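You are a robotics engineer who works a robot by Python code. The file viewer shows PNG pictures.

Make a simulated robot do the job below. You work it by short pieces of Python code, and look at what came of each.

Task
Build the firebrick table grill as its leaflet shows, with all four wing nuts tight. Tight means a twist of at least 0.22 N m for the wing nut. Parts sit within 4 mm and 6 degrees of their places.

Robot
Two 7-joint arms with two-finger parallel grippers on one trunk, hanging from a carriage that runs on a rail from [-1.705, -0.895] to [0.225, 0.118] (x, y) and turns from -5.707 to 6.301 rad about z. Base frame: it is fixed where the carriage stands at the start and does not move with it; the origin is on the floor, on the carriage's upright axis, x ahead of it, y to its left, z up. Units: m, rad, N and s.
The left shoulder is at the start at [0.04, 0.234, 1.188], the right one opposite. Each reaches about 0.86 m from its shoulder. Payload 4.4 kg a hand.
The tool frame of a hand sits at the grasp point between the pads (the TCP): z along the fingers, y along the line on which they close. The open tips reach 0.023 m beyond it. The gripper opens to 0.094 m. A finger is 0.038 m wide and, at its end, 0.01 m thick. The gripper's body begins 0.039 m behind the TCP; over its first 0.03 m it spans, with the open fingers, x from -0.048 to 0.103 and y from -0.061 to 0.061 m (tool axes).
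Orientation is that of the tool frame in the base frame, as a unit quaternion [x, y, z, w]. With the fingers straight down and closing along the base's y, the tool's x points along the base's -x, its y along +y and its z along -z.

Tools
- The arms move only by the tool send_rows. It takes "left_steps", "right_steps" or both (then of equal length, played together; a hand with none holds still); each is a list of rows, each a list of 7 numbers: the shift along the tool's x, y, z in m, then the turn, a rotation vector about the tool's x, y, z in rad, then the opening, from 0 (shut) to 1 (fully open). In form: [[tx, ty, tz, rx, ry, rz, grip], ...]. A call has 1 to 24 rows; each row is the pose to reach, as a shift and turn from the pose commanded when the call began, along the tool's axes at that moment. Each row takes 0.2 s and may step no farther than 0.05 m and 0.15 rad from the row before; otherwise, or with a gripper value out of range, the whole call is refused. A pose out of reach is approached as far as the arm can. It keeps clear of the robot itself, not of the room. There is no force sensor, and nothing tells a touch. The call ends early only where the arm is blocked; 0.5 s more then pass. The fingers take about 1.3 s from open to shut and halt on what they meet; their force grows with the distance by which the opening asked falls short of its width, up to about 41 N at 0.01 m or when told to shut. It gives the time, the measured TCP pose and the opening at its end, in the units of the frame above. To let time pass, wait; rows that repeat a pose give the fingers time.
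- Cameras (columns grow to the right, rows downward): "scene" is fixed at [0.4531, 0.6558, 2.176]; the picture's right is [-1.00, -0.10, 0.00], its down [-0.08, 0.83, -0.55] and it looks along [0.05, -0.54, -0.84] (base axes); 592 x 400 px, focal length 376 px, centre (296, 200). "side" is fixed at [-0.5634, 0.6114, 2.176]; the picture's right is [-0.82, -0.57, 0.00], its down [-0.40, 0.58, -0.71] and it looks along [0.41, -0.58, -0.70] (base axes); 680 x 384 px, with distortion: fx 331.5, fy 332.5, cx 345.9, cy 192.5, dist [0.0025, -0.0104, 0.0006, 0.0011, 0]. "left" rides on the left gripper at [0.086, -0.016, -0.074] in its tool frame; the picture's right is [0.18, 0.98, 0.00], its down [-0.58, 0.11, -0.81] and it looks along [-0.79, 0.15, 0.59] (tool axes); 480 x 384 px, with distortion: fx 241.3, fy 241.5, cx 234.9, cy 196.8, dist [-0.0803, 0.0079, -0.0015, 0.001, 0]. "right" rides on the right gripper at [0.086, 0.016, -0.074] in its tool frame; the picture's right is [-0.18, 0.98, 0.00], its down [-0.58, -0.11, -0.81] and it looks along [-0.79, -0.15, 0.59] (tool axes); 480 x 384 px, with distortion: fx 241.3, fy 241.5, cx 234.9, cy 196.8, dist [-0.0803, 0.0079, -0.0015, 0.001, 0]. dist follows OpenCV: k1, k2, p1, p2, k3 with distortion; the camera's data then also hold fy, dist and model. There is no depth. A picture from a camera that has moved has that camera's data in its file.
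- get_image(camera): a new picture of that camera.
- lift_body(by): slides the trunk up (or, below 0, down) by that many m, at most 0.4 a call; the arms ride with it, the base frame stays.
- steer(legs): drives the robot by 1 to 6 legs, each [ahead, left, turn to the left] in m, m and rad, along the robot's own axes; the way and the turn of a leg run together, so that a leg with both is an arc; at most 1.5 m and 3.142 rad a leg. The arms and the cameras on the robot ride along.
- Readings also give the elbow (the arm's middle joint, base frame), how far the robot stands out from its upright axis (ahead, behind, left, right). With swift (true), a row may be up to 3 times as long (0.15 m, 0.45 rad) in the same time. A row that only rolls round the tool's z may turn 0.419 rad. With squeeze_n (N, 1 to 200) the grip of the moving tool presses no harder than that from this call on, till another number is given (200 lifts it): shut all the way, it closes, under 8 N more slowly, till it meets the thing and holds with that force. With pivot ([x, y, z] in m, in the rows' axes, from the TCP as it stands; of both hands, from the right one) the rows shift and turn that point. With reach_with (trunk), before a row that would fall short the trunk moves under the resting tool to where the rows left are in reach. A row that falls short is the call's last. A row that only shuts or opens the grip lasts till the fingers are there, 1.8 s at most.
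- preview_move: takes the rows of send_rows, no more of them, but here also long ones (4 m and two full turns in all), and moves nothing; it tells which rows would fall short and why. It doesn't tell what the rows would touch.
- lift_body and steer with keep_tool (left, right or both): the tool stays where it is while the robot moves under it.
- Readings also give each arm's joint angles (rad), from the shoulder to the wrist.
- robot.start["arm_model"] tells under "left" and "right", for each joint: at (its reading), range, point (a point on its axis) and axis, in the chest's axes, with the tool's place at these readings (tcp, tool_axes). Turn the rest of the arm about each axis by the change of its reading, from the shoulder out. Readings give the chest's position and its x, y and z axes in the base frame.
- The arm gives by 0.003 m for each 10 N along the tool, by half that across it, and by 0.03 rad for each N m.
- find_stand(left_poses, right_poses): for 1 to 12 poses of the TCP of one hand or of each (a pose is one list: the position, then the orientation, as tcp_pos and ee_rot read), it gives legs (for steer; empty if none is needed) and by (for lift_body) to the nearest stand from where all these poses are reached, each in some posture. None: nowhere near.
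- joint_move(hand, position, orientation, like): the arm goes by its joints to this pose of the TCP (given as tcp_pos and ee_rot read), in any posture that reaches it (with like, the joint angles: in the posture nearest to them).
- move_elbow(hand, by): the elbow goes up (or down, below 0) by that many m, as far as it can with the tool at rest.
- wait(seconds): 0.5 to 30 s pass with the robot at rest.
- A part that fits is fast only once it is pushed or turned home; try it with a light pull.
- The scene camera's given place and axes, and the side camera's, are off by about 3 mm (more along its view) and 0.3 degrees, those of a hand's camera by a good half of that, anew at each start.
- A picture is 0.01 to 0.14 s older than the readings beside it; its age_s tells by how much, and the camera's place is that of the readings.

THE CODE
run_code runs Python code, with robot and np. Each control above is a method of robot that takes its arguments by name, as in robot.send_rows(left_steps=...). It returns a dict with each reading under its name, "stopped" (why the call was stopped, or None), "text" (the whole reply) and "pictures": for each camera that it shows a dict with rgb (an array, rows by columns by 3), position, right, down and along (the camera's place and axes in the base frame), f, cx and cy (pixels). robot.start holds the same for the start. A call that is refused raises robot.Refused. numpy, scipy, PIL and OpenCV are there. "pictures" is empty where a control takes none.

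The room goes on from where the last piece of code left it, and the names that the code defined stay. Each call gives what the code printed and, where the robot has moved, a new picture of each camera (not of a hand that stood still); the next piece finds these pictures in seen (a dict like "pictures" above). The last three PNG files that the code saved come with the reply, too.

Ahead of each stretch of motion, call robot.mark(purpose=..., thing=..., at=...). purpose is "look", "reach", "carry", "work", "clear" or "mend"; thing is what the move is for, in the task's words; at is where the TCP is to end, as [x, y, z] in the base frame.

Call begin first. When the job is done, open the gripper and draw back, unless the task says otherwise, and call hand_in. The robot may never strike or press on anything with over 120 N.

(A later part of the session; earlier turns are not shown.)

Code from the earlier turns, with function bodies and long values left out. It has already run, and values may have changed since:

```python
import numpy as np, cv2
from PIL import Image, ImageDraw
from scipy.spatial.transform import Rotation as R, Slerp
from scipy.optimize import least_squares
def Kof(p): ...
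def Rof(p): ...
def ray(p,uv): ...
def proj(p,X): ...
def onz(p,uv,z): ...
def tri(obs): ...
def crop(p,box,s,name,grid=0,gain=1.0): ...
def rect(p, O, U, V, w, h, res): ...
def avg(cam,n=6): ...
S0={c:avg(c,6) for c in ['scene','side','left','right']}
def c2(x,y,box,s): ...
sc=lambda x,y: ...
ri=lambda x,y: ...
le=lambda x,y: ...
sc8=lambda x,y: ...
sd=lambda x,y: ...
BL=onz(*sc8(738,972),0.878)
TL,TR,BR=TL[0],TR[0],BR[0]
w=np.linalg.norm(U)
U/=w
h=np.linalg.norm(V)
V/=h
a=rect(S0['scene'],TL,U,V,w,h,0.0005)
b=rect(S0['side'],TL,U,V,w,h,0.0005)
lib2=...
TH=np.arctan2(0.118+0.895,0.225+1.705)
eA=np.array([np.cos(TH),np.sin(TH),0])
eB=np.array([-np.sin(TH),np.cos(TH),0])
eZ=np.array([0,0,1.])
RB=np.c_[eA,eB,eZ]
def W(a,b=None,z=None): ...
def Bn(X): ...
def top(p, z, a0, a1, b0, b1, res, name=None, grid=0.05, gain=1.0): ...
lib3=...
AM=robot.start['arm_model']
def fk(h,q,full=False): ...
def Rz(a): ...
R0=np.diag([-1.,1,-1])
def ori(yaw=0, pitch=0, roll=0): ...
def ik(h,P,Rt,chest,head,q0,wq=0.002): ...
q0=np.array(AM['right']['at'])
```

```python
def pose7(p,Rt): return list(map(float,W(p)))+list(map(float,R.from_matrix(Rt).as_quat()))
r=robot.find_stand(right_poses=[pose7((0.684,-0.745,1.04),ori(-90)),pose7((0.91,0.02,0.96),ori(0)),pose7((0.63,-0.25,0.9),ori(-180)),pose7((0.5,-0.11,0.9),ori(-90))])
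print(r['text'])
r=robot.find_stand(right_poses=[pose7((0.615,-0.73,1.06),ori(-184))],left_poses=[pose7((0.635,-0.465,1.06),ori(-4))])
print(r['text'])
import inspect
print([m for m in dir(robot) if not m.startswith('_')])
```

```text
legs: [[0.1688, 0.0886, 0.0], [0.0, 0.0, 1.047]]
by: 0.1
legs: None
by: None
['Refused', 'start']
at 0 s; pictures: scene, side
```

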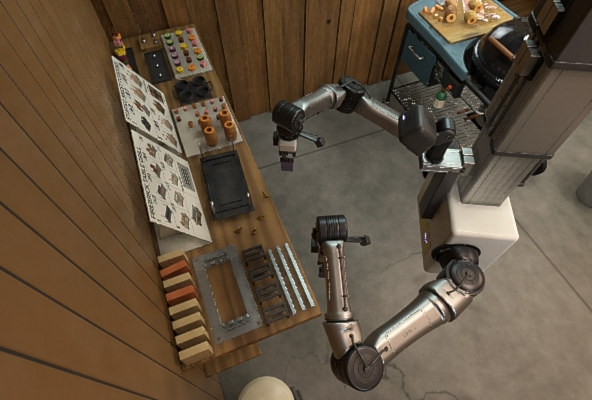

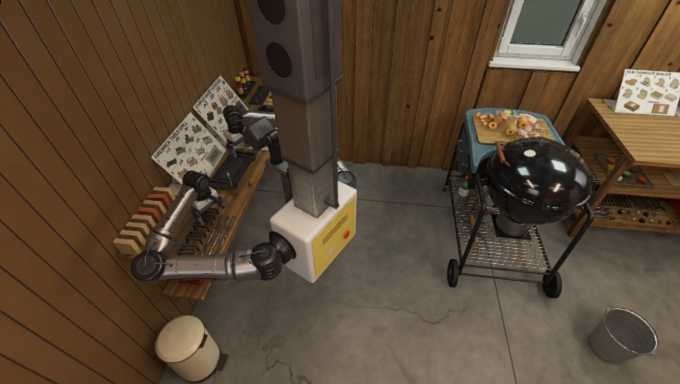

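```python
robot.mark(purpose='reach',thing='firebrick table grill parts',at=list(map(float,W(0.80,-0.131,1.241))))
r=robot.steer(legs=[[0,0,float(TH+0.004)],[0.247,0,0]])
print(r['text']); LAST=r
print(Bn(r['right_tcp_pos']),Bn(r['left_tcp_pos']),Bn(r['chest position']))
```

```text
clock: 3.5
left_tcp_pos: [0.4894, 0.4707, 1.1752]
left_ee_rot: [-0.24, 0.971, -0.001, 0.0]
left_width: 0.094
left_joint angles: [1.611, 0.787, -1.143, 2.121, 1.847, -1.939, 1.393]
left_elbow: [0.2814, 0.6894, 1.2129]
right_tcp_pos: [0.767, 0.2522, 1.2422]
right_ee_rot: [-0.238, 0.971, 0.0, 0.0]
right_width: 0.094
right_joint angles: [1.824, 0.475, -1.339, 1.463, -1.372, 1.934, -2.089]
right_elbow: [0.7236, -0.0499, 1.2809]
trunk travel left (down, up): [-0.325, 0.445]
robot x, y, heading: [0.2149, 0.1111, 0.481]
stands out: [0.604, 0.094, 0.557, 0.456]
chest position: [0.2181, 0.1134, 1.1883]
chest axes: [[0.8864, 0.4629, 0.0003], [-0.4629, 0.8864, 0.0], [-0.0003, -0.0002, 1.0]]
[ 0.7963 -0.1331  1.2422] [0.6521 0.1893 1.1752] [ 0.2458 -0.001   1.1883]
at 4 s; pictures: scene, right, left, side
```

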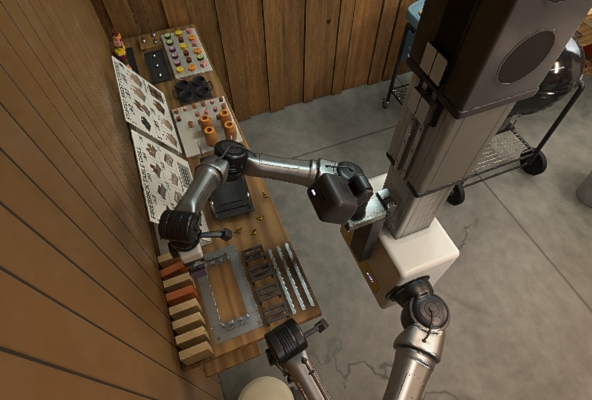

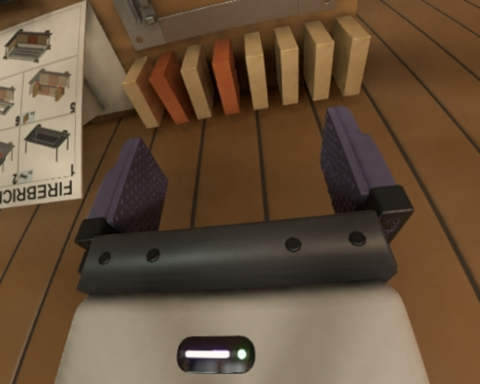

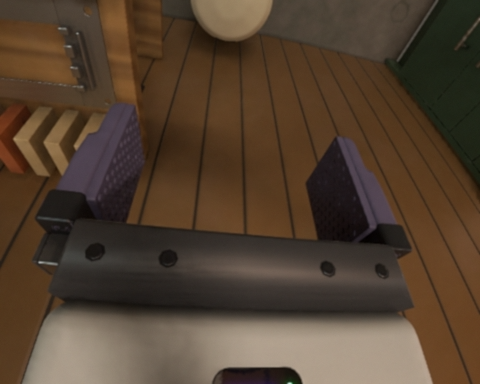

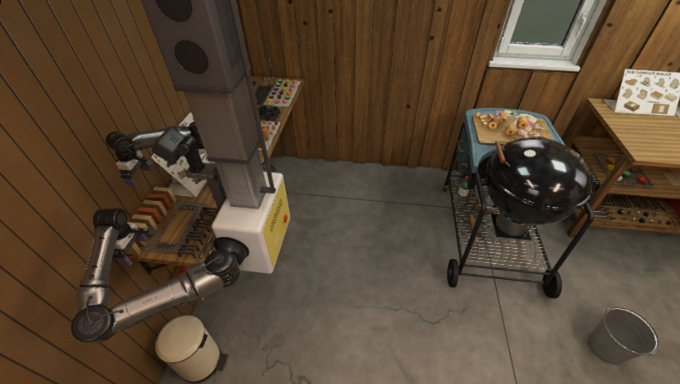

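```python
S1={c:avg(c,6) for c in ['scene','side','left','right']}
crop(S1['right'],(100,0,380,140),5,'a.png',grid=10)
crop(S1['left'],(0,0,170,190),6,'b.png',grid=10)
Ul=-eB; Vl=W(-0.5,0,-0.866); 
Image.fromarray(rect(S1['right'],W(0.909,-0.357,1.143),Ul,Vl,0.22,0.31,0.0003)).save('c.png')
```

```text
at 4 s; pictures: a.png, b.png, c.png
```

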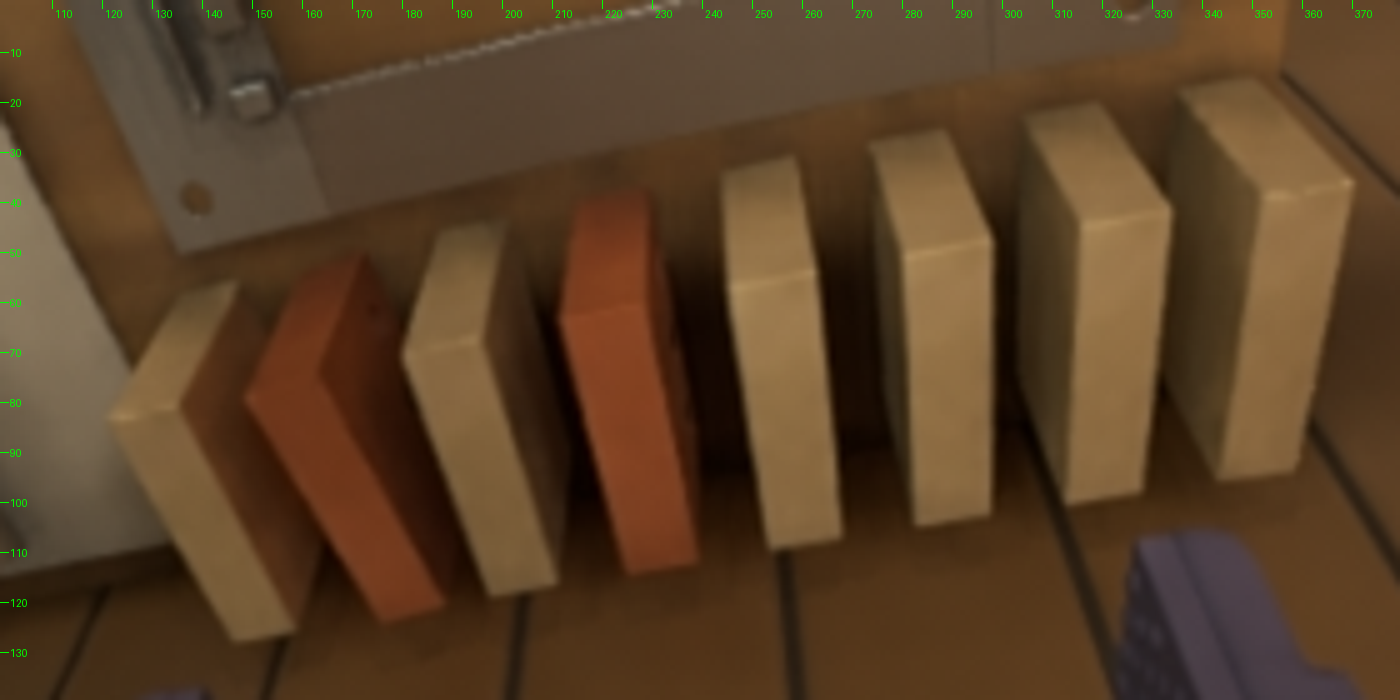

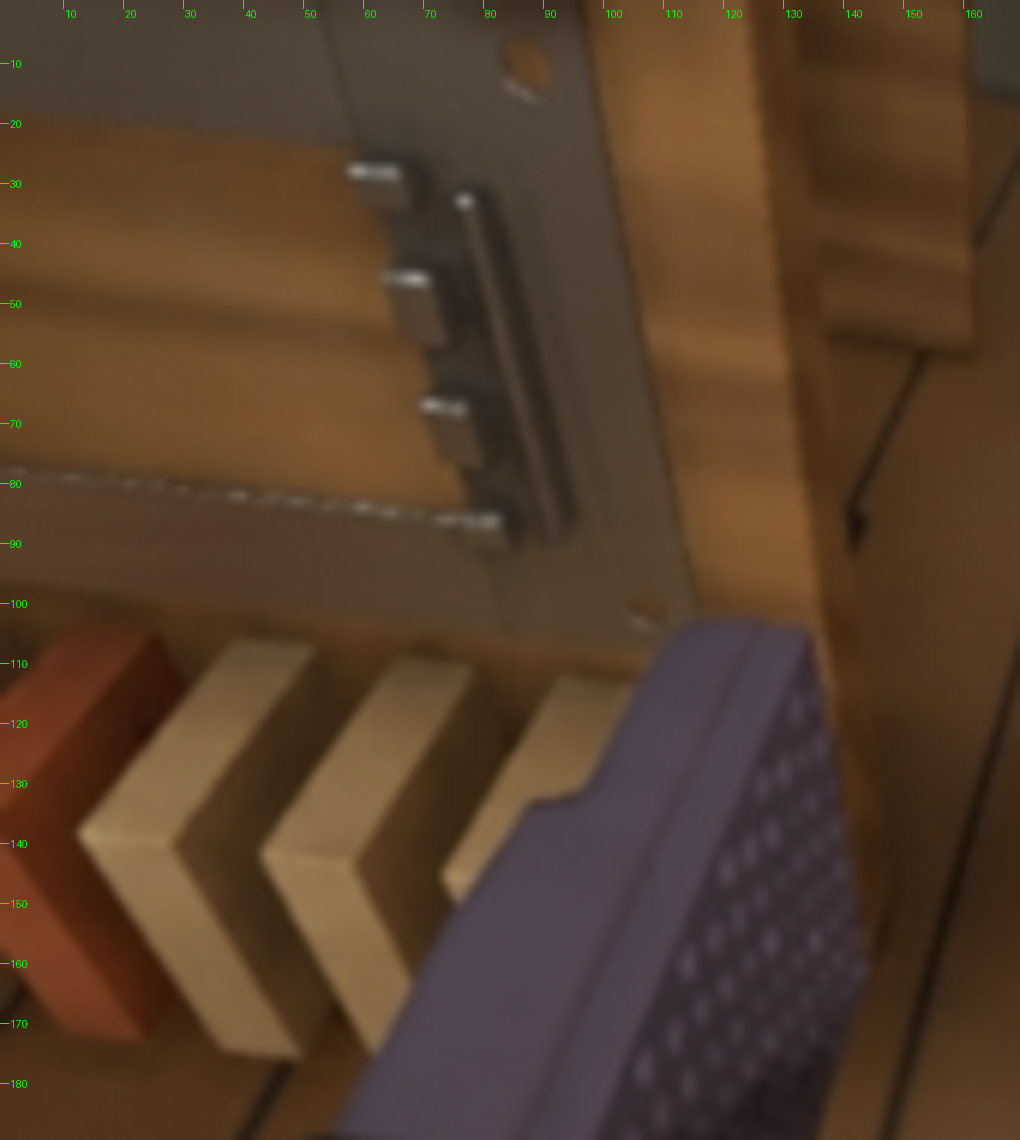

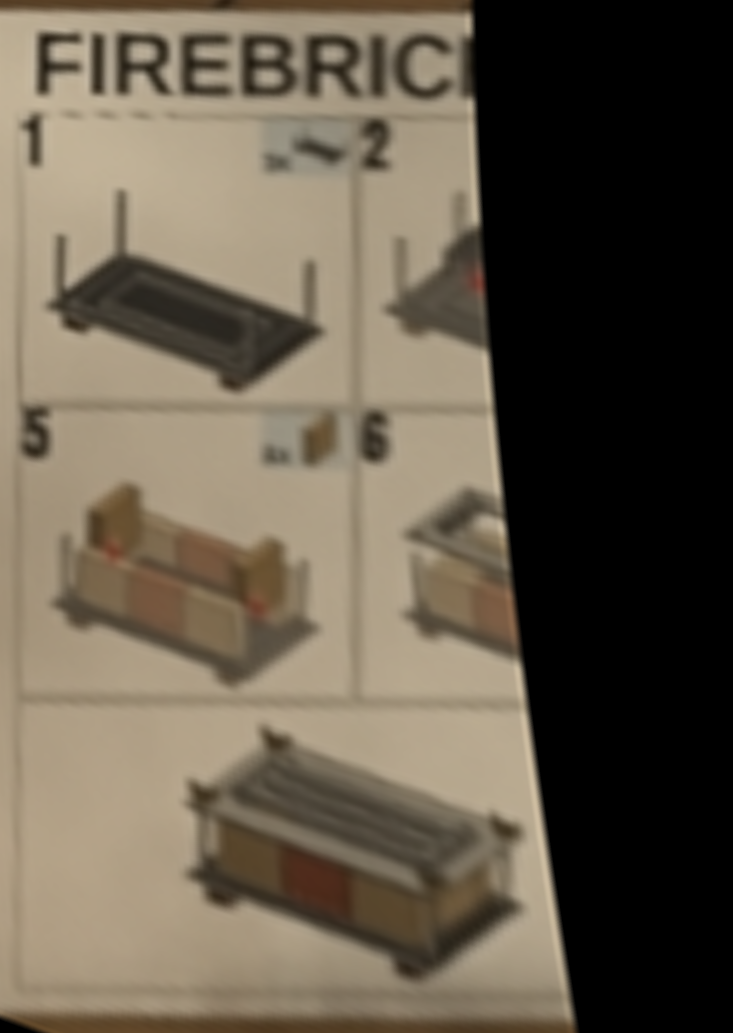

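```python
lib4=r'''
def tcp(h,r=None):
    r=r or LAST
    return np.array(r[h+'_tcp_pos'],float), R.from_quat(r[h+'_ee_rot']).as_matrix()
CAMP={'right':np.array([0.086,0.016,-0.074]),'left':np.array([0.086,-0.016,-0.074])}
def camfor(h,P,Rt):
    p=dict(robot.start['pictures'][h]); P0,Rt0=tcp(h,robot.start)
    M=Rt@Rt0.T
    p['position']=P+M@(p['position']-P0)
    for k in ('right','down','along'): p[k]=M@p[k]
    return p
def ypr(Rt):
    e=R.from_matrix(RB.T@Rt@R0).as_euler('ZYX',degrees=True); return np.array([e[0],-e[1],e[2]])
def state(h='right',r=None):
    r=r or LAST; P,Rt=tcp(h,r)
    print(h,'tcp',np.round(Bn(P),4),'ypr',np.round(ypr(Rt),2),'w',r[h+'_width'],'q',r[h+'_joint angles'],'elb',np.round(Bn(r[h+'_elbow']),3),'t',r['clock'],'stopped',r['stopped'])
CMD={}
def sync(h):
    P,Rt=tcp(h); y=ypr(Rt)
    if h in CMD: y[0]+=360*np.round((CMD[h][3]-y[0])/360)
    g=CMD[h][6] if h in CMD else LAST[h+'_width']
    CMD[h]=np.r_[Bn(P),y,g]
def plan(c0,wps,v=0.042,w=0.135,blend=0.03,ease=True):
    # wps: rows of [A,B,z,yaw,pitch,roll,width]; straight legs with rounded corners, eased ends
    pts=[np.array(c0,float)]+[np.array(x,float) for x in wps]
    def cost(a,b):
        ang=np.linalg.norm(np.radians(b[3:6]-a[3:6]))
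        return max(np.linalg.norm(b[:3]-a[:3])/v,ang/w,1e-6)
    dense=[pts[0]]
    for i in range(1,len(pts)):
        a,b=pts[i-1],pts[i]
        if i<len(pts)-1 and blend>0:
            c=pts[i+1]
            f1=min(0.5,blend/max(np.linalg.norm(b[:3]-a[:3]),1e-6)); f2=min(0.5,blend/max(np.linalg.norm(c[:3]-b[:3]),1e-6))
            s=b+(a-b)*f1; e=b+(c-b)*f2
            for t in np.linspace(0,1,12): dense.append((1-t)**2*s+2*t*(1-t)*b+t*t*e)
        else: dense.append(b)
    dense=np.array(dense); cs=np.r_[0,np.cumsum([cost(a,b) for a,b in zip(dense[:-1],dense[1:])])]
    L=cs[-1]
    if ease and L>1.2:
        n=int(np.ceil(L+1)); st=np.ones(n); st[0]=0.6; st[-1]=0.4
    else:
        n=max(1,int(np.ceil(L))); st=np.ones(n)
    s=np.cumsum(st)/st.sum()*L
    return np.array([[np.interp(x,cs,dense[:,k]) for k in range(7)] for x in s])
def torows(c0,path):
    P0=W(c0[:3]); Ra=ori(*c0[3:6])
    return [list(map(float,np.r_[Ra.T@(W(c[:3])-P0),R.from_matrix(Ra.T@ori(*c[3:6])).as_rotvec(),np.clip(c[6]/0.094,0,1)])) for c in path]
def play(h,path,**kw):
    global LAST
    path=np.array(path); n=int(np.ceil(len(path)/24))
    for part in np.array_split(path,n):
        r=robot.send_rows(**{h+'_steps':torows(CMD[h],part)},**kw); LAST=r
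        if r['stopped']:
            print('STOPPED',r['text']); CMD[h][6]=part[-1][6]; CMD[h][3]=part[-1][3]; sync(h); raise RuntimeError('stopped')
        CMD[h]=np.array(part[-1])
    return r
def go(h,wps,v=0.042,w=0.135,blend=0.03,ease=True,**kw):
    if np.ndim(wps)==1: wps=[wps]
    r=play(h,plan(CMD[h],wps,v,w,blend,ease),**kw); state(h); return r
def grip(h,wd,**kw):
    c=CMD[h].copy(); c[6]=wd; r=play(h,[c],**kw); state(h); return r
def prev(h,wps,**kw):
    if np.ndim(wps)==1: wps=[wps]
    path=plan(CMD[h],wps,**kw)
    idx=np.unique(np.round(np.linspace(0,len(path)-1,min(24,len(path)))).astype(int))
    print(len(path),robot.preview_move(**{h+'_steps':torows(CMD[h],path[idx])})['text'])
def mark(purpose,thing,at): robot.mark(purpose=purpose,thing=thing,at=list(map(float,np.round(W(at[:3]),4))))
'''
open('lib4.py','w').write(lib4); exec(lib4)
sync('right'); sync('left'); print(CMD)
mask=np.zeros((384,480),np.uint8)
for poly in [[(135,135),(122,142),(75,235),(78,290),(55,384),(430,384),(412,205),(345,105),(322,108),(318,180),(330,210),(168,224),(170,178)]]:
    cv2.fillPoly(mask,[np.array(poly,np.int32)],1)
def leafpt(u,v): return W(0.909,-0.357,1.143)+u*Ul+v*Vl
pts=np.array([leafpt(u,v) for u in np.linspace(0.11,0.42,9) for v in np.linspace(0.035,0.21,6)])
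tray=np.array([W(a,b,0.9) for a in (0.55,0.62,0.70) for b in (-0.44,-0.6,-0.76)])
def vis(p,X):
    uv=proj(p,X); c=(X-p['position'])@Rof(p).T
    ok=(uv[:,0]>2)&(uv[:,0]<477)&(uv[:,1]>2)&(uv[:,1]<381)&(np.hypot(c[:,0],c[:,1])<1.7*c[:,2])
    ok[ok]&=mask[uv[ok,1].astype(int),uv[ok,0].astype(int)]==0
    return ok,uv
rng=np.random.default_rng(0); res=[]
for i in range(40000):
    c=np.array([rng.uniform(0.6,0.85),rng.uniform(-0.65,-0.3),rng.uniform(1.12,1.3),rng.uniform(-100,-20),rng.uniform(0,35),0])
    if c[0]>0.78 and c[2]<1.22: continue
    p=camfor('right',W(c[:3]),ori(*c[3:6])); ok,uv=vis(p,pts)
    if ok.mean()<0.97: continue
    J=np.stack([proj(p,pts+0.001*Ul)-uv,proj(p,pts+0.001*Vl)-uv],-1)
    s=np.linalg.svd(J,compute_uv=False)[:,1]
    res.append((s.mean(),s.min(),vis(p,tray)[0].mean(),*c))
res=np.array(sorted(res,reverse=True)); print(len(res)); print(res[:15]); print(res[res[:,2]>0.6][:10])
```

```text
{'right': array([ 0.7963, -0.1331,  1.2422, -0.1494, -0.    ,  0.    ,  0.094 ]), 'left': array([ 0.6521,  0.1893,  1.1752,  0.0732, -0.0275, -0.1112,  0.094 ])}
1633
[[  0.5194   0.3488   0.2222   0.6682  -0.4959   1.2619 -25.7134  15.5375   0.    ]
 [  0.5142   0.3448   0.2222   0.6604  -0.4948   1.2647 -26.9399  16.5514   0.    ]
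 [  0.5084   0.3245   0.2222   0.6759  -0.4754   1.2464 -29.6825  16.7708   0.    ]
 [  0.5061   0.3553   0.2222   0.6338  -0.5325   1.2973 -26.4809  13.2191   0.    ]
 [  0.5046   0.275    0.2222   0.6863  -0.4325   1.1821 -32.4294  32.0374   0.    ]
 [  0.5034   0.3162   0.2222   0.6669  -0.4517   1.2318 -27.9294  24.583    0.    ]
 [  0.4986   0.2971   0.2222   0.6716  -0.4382   1.2009 -28.941   26.789    0.    ]
 [  0.497    0.3082   0.2222   0.6531  -0.449    1.211  -28.5627  24.7673   0.    ]
 [  0.4964   0.3348   0.2222   0.6511  -0.4706   1.2565 -26.782   19.9635   0.    ]
 [  0.4952   0.3028   0.2222   0.6357  -0.4415   1.2238 -27.9791  32.1451   0.    ]
 [  0.4948   0.3021   0.2222   0.6497  -0.4411   1.2123 -27.9806  28.7594   0.    ]
 [  0.4904   0.3148   0.2222   0.6215  -0.4534   1.216  -25.563   27.191    0.    ]
 [  0.4883   0.329    0.2222   0.6776  -0.48     1.2801 -25.2765  12.5228   0.    ]
 [  0.4879   0.3066   0.3333   0.6642  -0.4653   1.2497 -33.2302  17.3142   0.    ]
 [  0.4878   0.3045   0.4444   0.7043  -0.4899   1.2743 -31.1913   6.517    0.    ]]
[[  0.4245   0.2115   0.6667   0.7524  -0.4776   1.2826 -60.7437   2.89     0.    ]
 [  0.4153   0.2657   0.6667   0.6303  -0.3968   1.1935 -32.3554  18.1435   0.    ]
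 [  0.4108   0.2097   0.6667   0.7437  -0.4683   1.2956 -61.0473   3.9672   0.    ]
 [  0.4104   0.2168   0.6667   0.6904  -0.3932   1.1486 -43.5751  25.8527   0.    ]
 [  0.4031   0.1878   0.6667   0.7442  -0.4073   1.1593 -53.8156  24.2694   0.    ]
 [  0.402    0.2042   0.6667   0.7604  -0.4519   1.2703 -55.216    5.1935   0.    ]
 [  0.3976   0.2367   0.6667   0.6194  -0.3811   1.1453 -33.547   27.3369   0.    ]
 [  0.3971   0.2385   0.6667   0.6255  -0.3794   1.1581 -34.2592  25.5186   0.    ]
 [  0.3949   0.2026   0.6667   0.6952  -0.3877   1.1358 -46.4004  26.4724   0.    ]
 [  0.3948   0.2207   0.6667   0.6633  -0.379    1.137  -38.3671  25.9549   0.    ]]
at 4 s; pictures: none, as the robot has not moved
```

```python
L1=[0.68,-0.49,1.245,-28,17,0,0.094]
prev('right',L1)
CH=np.array(LAST['chest position']); HD=LAST['robot x, y, heading'][2]
print(ik('right',W(L1[:3]),ori(*L1[3:6]),CH,HD,np.array(LAST['right_joint angles'])))
p=camfor('right',W(L1[:3]),ori(*L1[3:6])); print(vis(p,pts)[0].reshape(9,6).T*1)
```

```text
10 every row is in reach
(array([ 1.8688,  1.3469, -1.2877,  1.8508, -1.6005,  1.9378, -2.1955]), np.float64(1.573707477255996e-05))
[[0 1 1 1 1 1 1 1 1]
 [1 1 1 1 1 1 1 1 1]
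 [1 1 1 1 1 1 1 1 1]
 [1 1 1 1 1 1 1 1 1]
 [1 1 1 1 1 1 1 1 1]
 [0 1 1 1 1 1 1 1 1]]
at 4 s; pictures: scene, side
```

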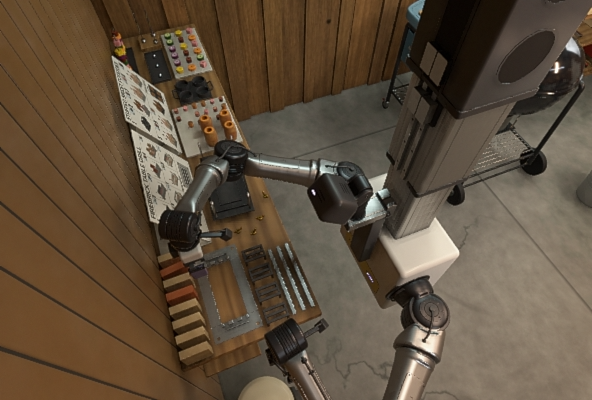

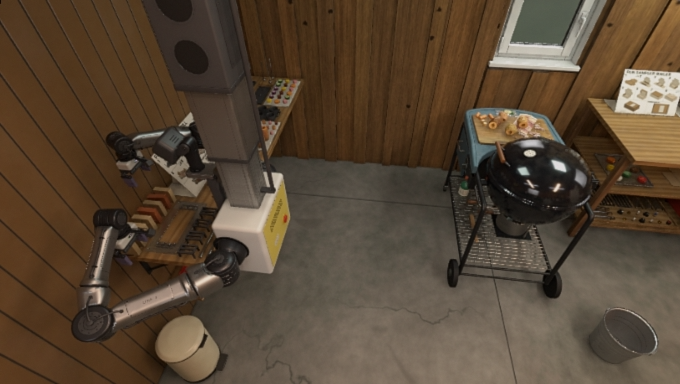

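```python
mark('look','leaflet',L1)
go('right',L1)
S2={c:avg(c,6) for c in ['scene','right']}
Image.fromarray(rect(S2['right'],W(0.909,-0.357,1.143),Ul,Vl,0.43,0.31,0.0003)).save('c.png')
```

```text
right tcp [ 0.6792 -0.4889  1.2431] ypr [-27.79  16.8   -0.1 ] w 0.094 q [2.049, 1.36, -1.51, 1.859, -1.573, 1.885, -2.194] elb [ 0.381 -0.596  1.245] t 6.0 stopped None
at 6 s; pictures: scene, right, side, c.png
```

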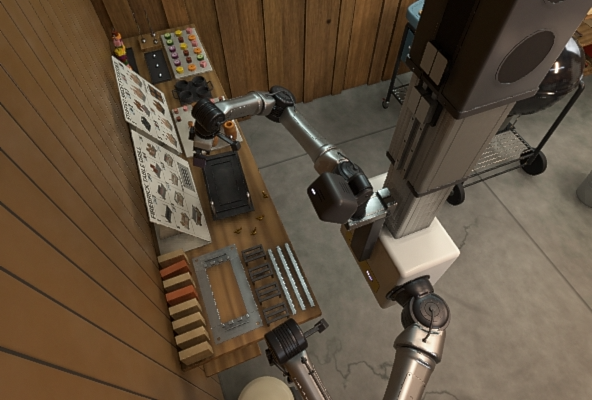

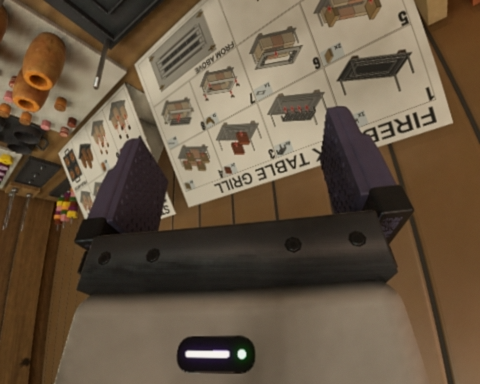

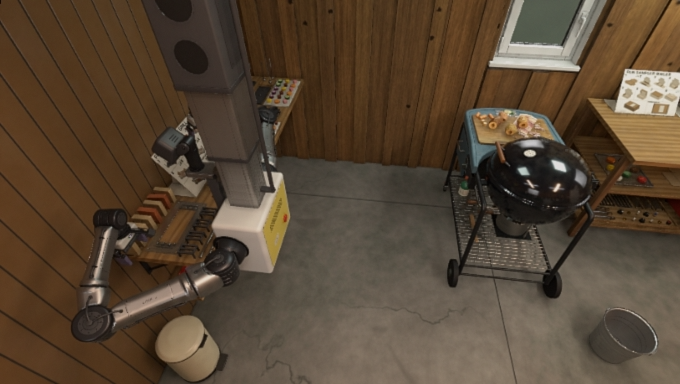

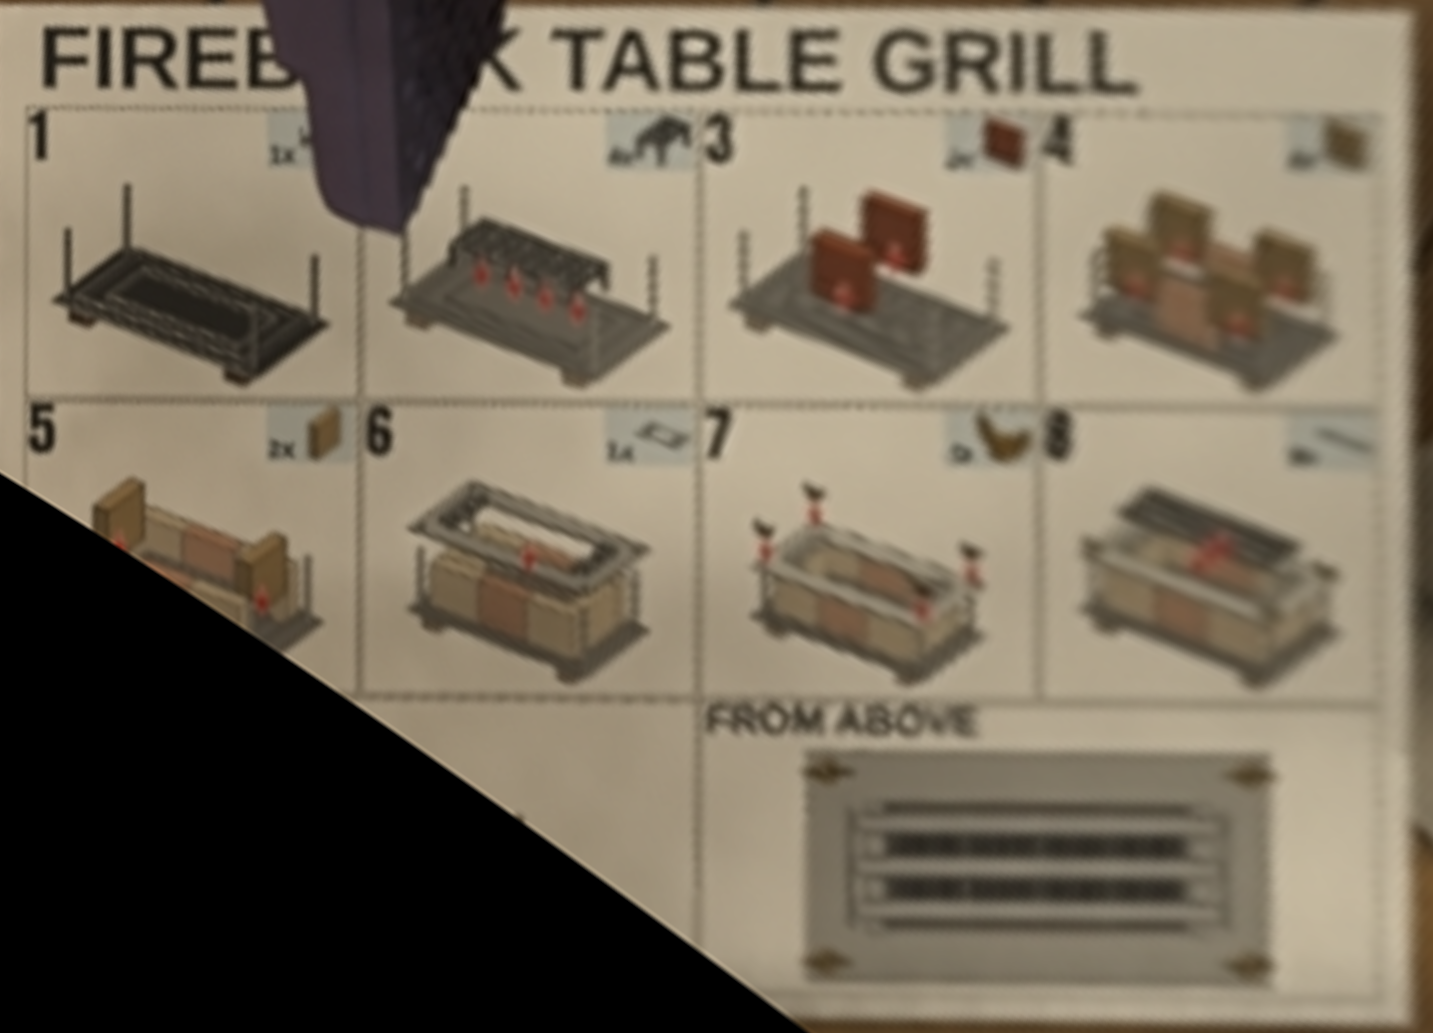

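```python
pt=camfor('right',np.zeros(3),np.eye(3))
print(pt['position'],pt['right'],pt['down'],pt['along'])
print('rail low edge',onz(pt,[(90,236),(380,212)],-0.039))
print('tips',onz(pt,[(138,138),(326,108),(345,107),(168,178),(320,160)],0.023))
def onx(p,uv,x):
    v=ray(p,uv); o=np.array(p['position']); t=(x-o[0])/v[...,0]; return o+v*np.array(t)[...,None]
for x in (0.019,0.025,0.03):
    print(x,onx(pt,[(80,290),(397,275),(75,305),(405,295),(55,384),(430,384)],x))
print('finger face',onx(pt,[(326,108),(345,107),(358,132),(370,134),(396,186),(360,193),(410,205)],0.019))
crop(S2['right'],(0,90,480,384),3,'a.png',grid=20,gain=1.4)
crop(S1['side'],(80,100,260,290),6,'b.png',grid=10,gain=1.4)
crop(S2['scene'],(170,90,290,240),8,'c.png',grid=10,gain=1.4)
```

```text
[ 0.0883  0.0168 -0.0746] [-0.1882  0.9821 -0.0023] [-0.5804 -0.1132 -0.8064] [-0.7923 -0.1504  0.5912]
rail low edge [[ 0.028  -0.0441 -0.039 ]
 [ 0.0255  0.0466 -0.039 ]]
tips [[ 0.0178 -0.0478  0.023 ]
 [ 0.0175  0.0463  0.023 ]
 [ 0.0166  0.0551  0.023 ]
 [-0.0152 -0.0452  0.023 ]
 [-0.0169  0.0464  0.023 ]]
0.019 [[ 0.019  -0.0493 -0.0543]
 [ 0.019   0.0478 -0.0551]
 [ 0.019  -0.0494 -0.0591]
 [ 0.019   0.048  -0.0605]
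 [ 0.019  -0.0481 -0.0811]
 [ 0.019   0.0469 -0.08  ]]
0.025 [[ 0.025  -0.0436 -0.056 ]
 [ 0.025   0.0451 -0.0568]
 [ 0.025  -0.0437 -0.0605]
 [ 0.025   0.0453 -0.0617]
 [ 0.025  -0.0425 -0.0805]
 [ 0.025   0.0443 -0.0795]]
0.03 [[ 0.03   -0.0388 -0.0575]
 [ 0.03    0.0428 -0.0582]
 [ 0.03   -0.0389 -0.0616]
 [ 0.03    0.043  -0.0627]
 [ 0.03   -0.0378 -0.08  ]
 [ 0.03    0.0421 -0.0791]]
finger face [[ 0.019   0.0457  0.021 ]
 [ 0.019   0.0538  0.0197]
 [ 0.019   0.0541  0.0023]
 [ 0.019   0.0582  0.0002]
 [ 0.019   0.0581 -0.0262]
 [ 0.019   0.0459 -0.0273]
 [ 0.019   0.0595 -0.034 ]]
at 6 s; pictures: a.png, b.png, c.png
```

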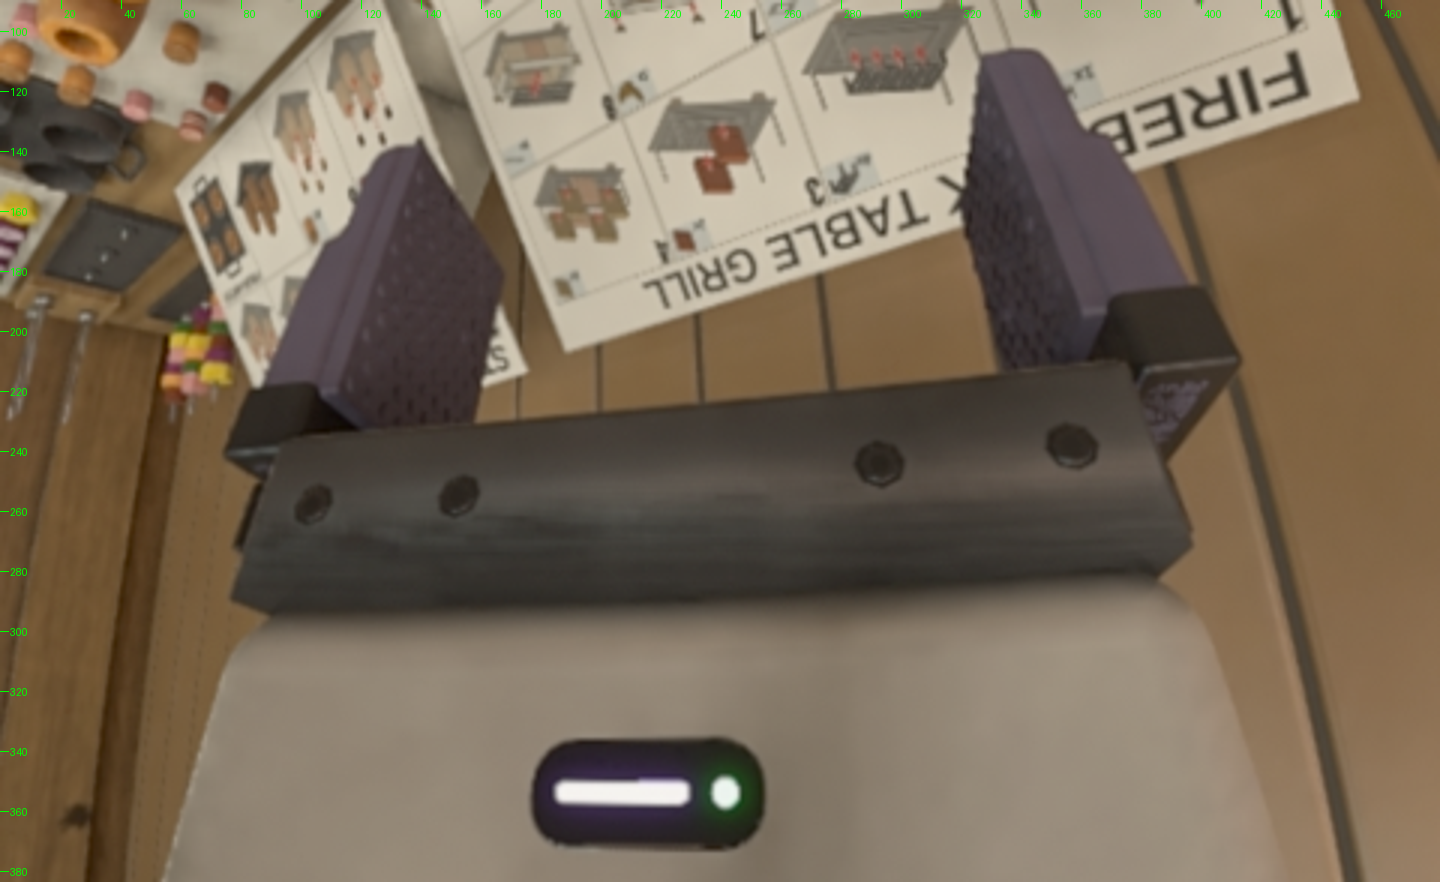

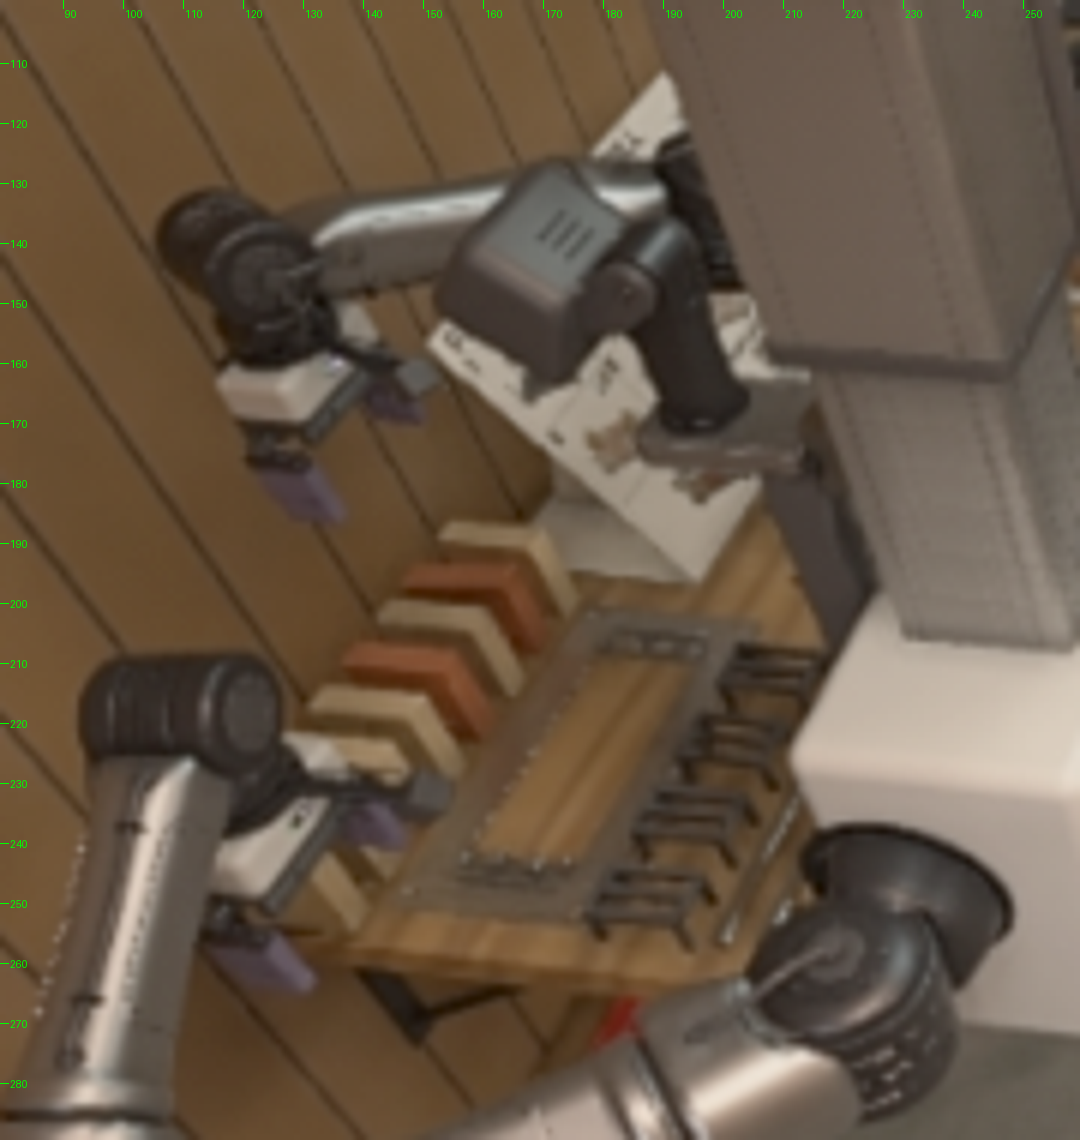

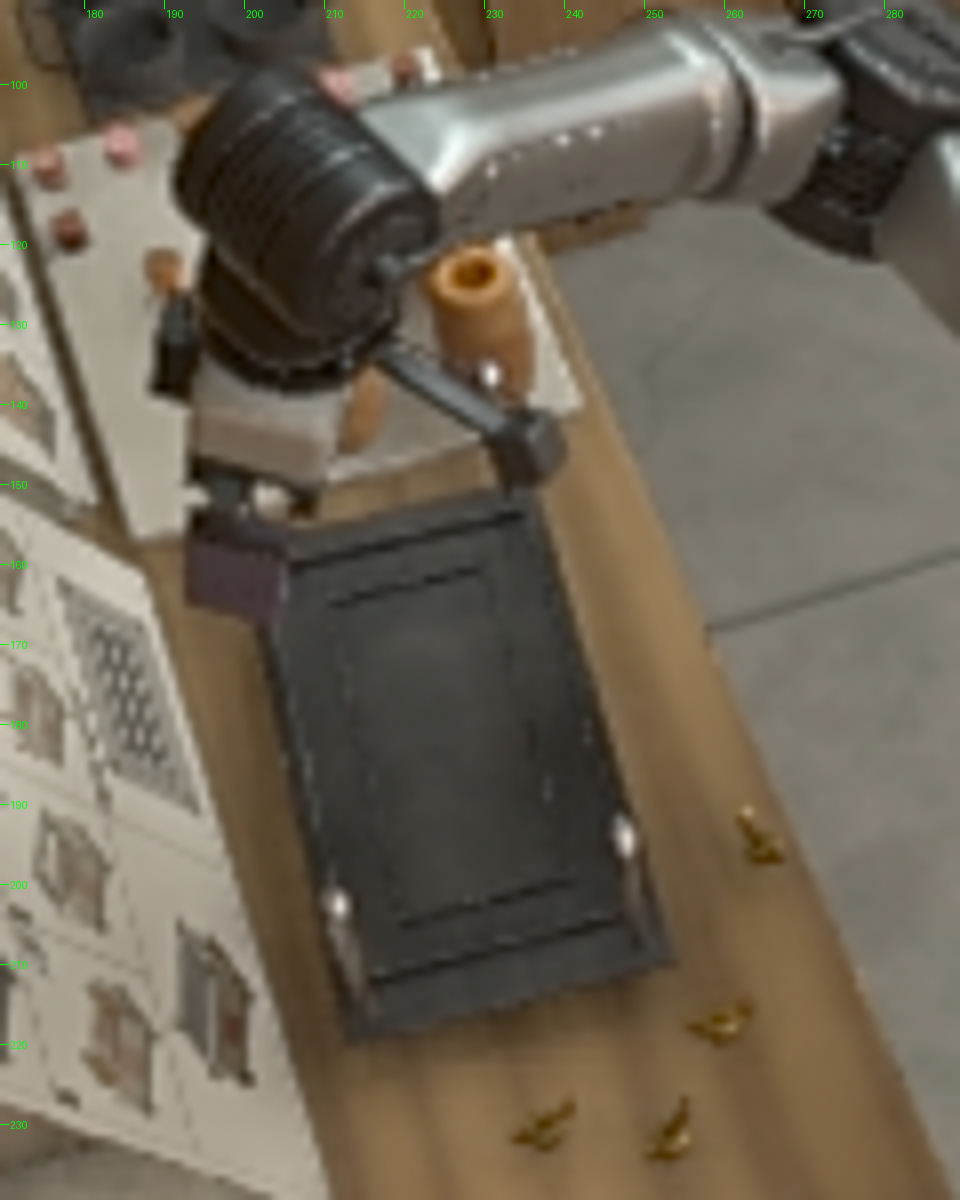

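```python
L2=[0.632,-0.455,1.06,-92,0,0,0.094]
mark('look','base tray',L2)
go('right',L2)
S3={c:avg(c,6) for c in ['scene','right']}
crop(S3['right'],(100,0,360,240),5,'a.png',grid=10,gain=1.6)
top(S3['right'],0.90,0.52,0.74,-0.80,-0.40,0.0003,'b.png',grid=0.02,gain=1.6)
```

```text
right tcp [ 0.6295 -0.4546  1.0585] ypr [-91.96   0.22  -0.13] w 0.094 q [1.723, 1.501, -1.642, 2.082, -1.52, 1.639, -0.955] elb [ 0.34  -0.606  1.198] t 8.2 stopped None
at 8 s; pictures: scene, right, side, a.png, b.png
```

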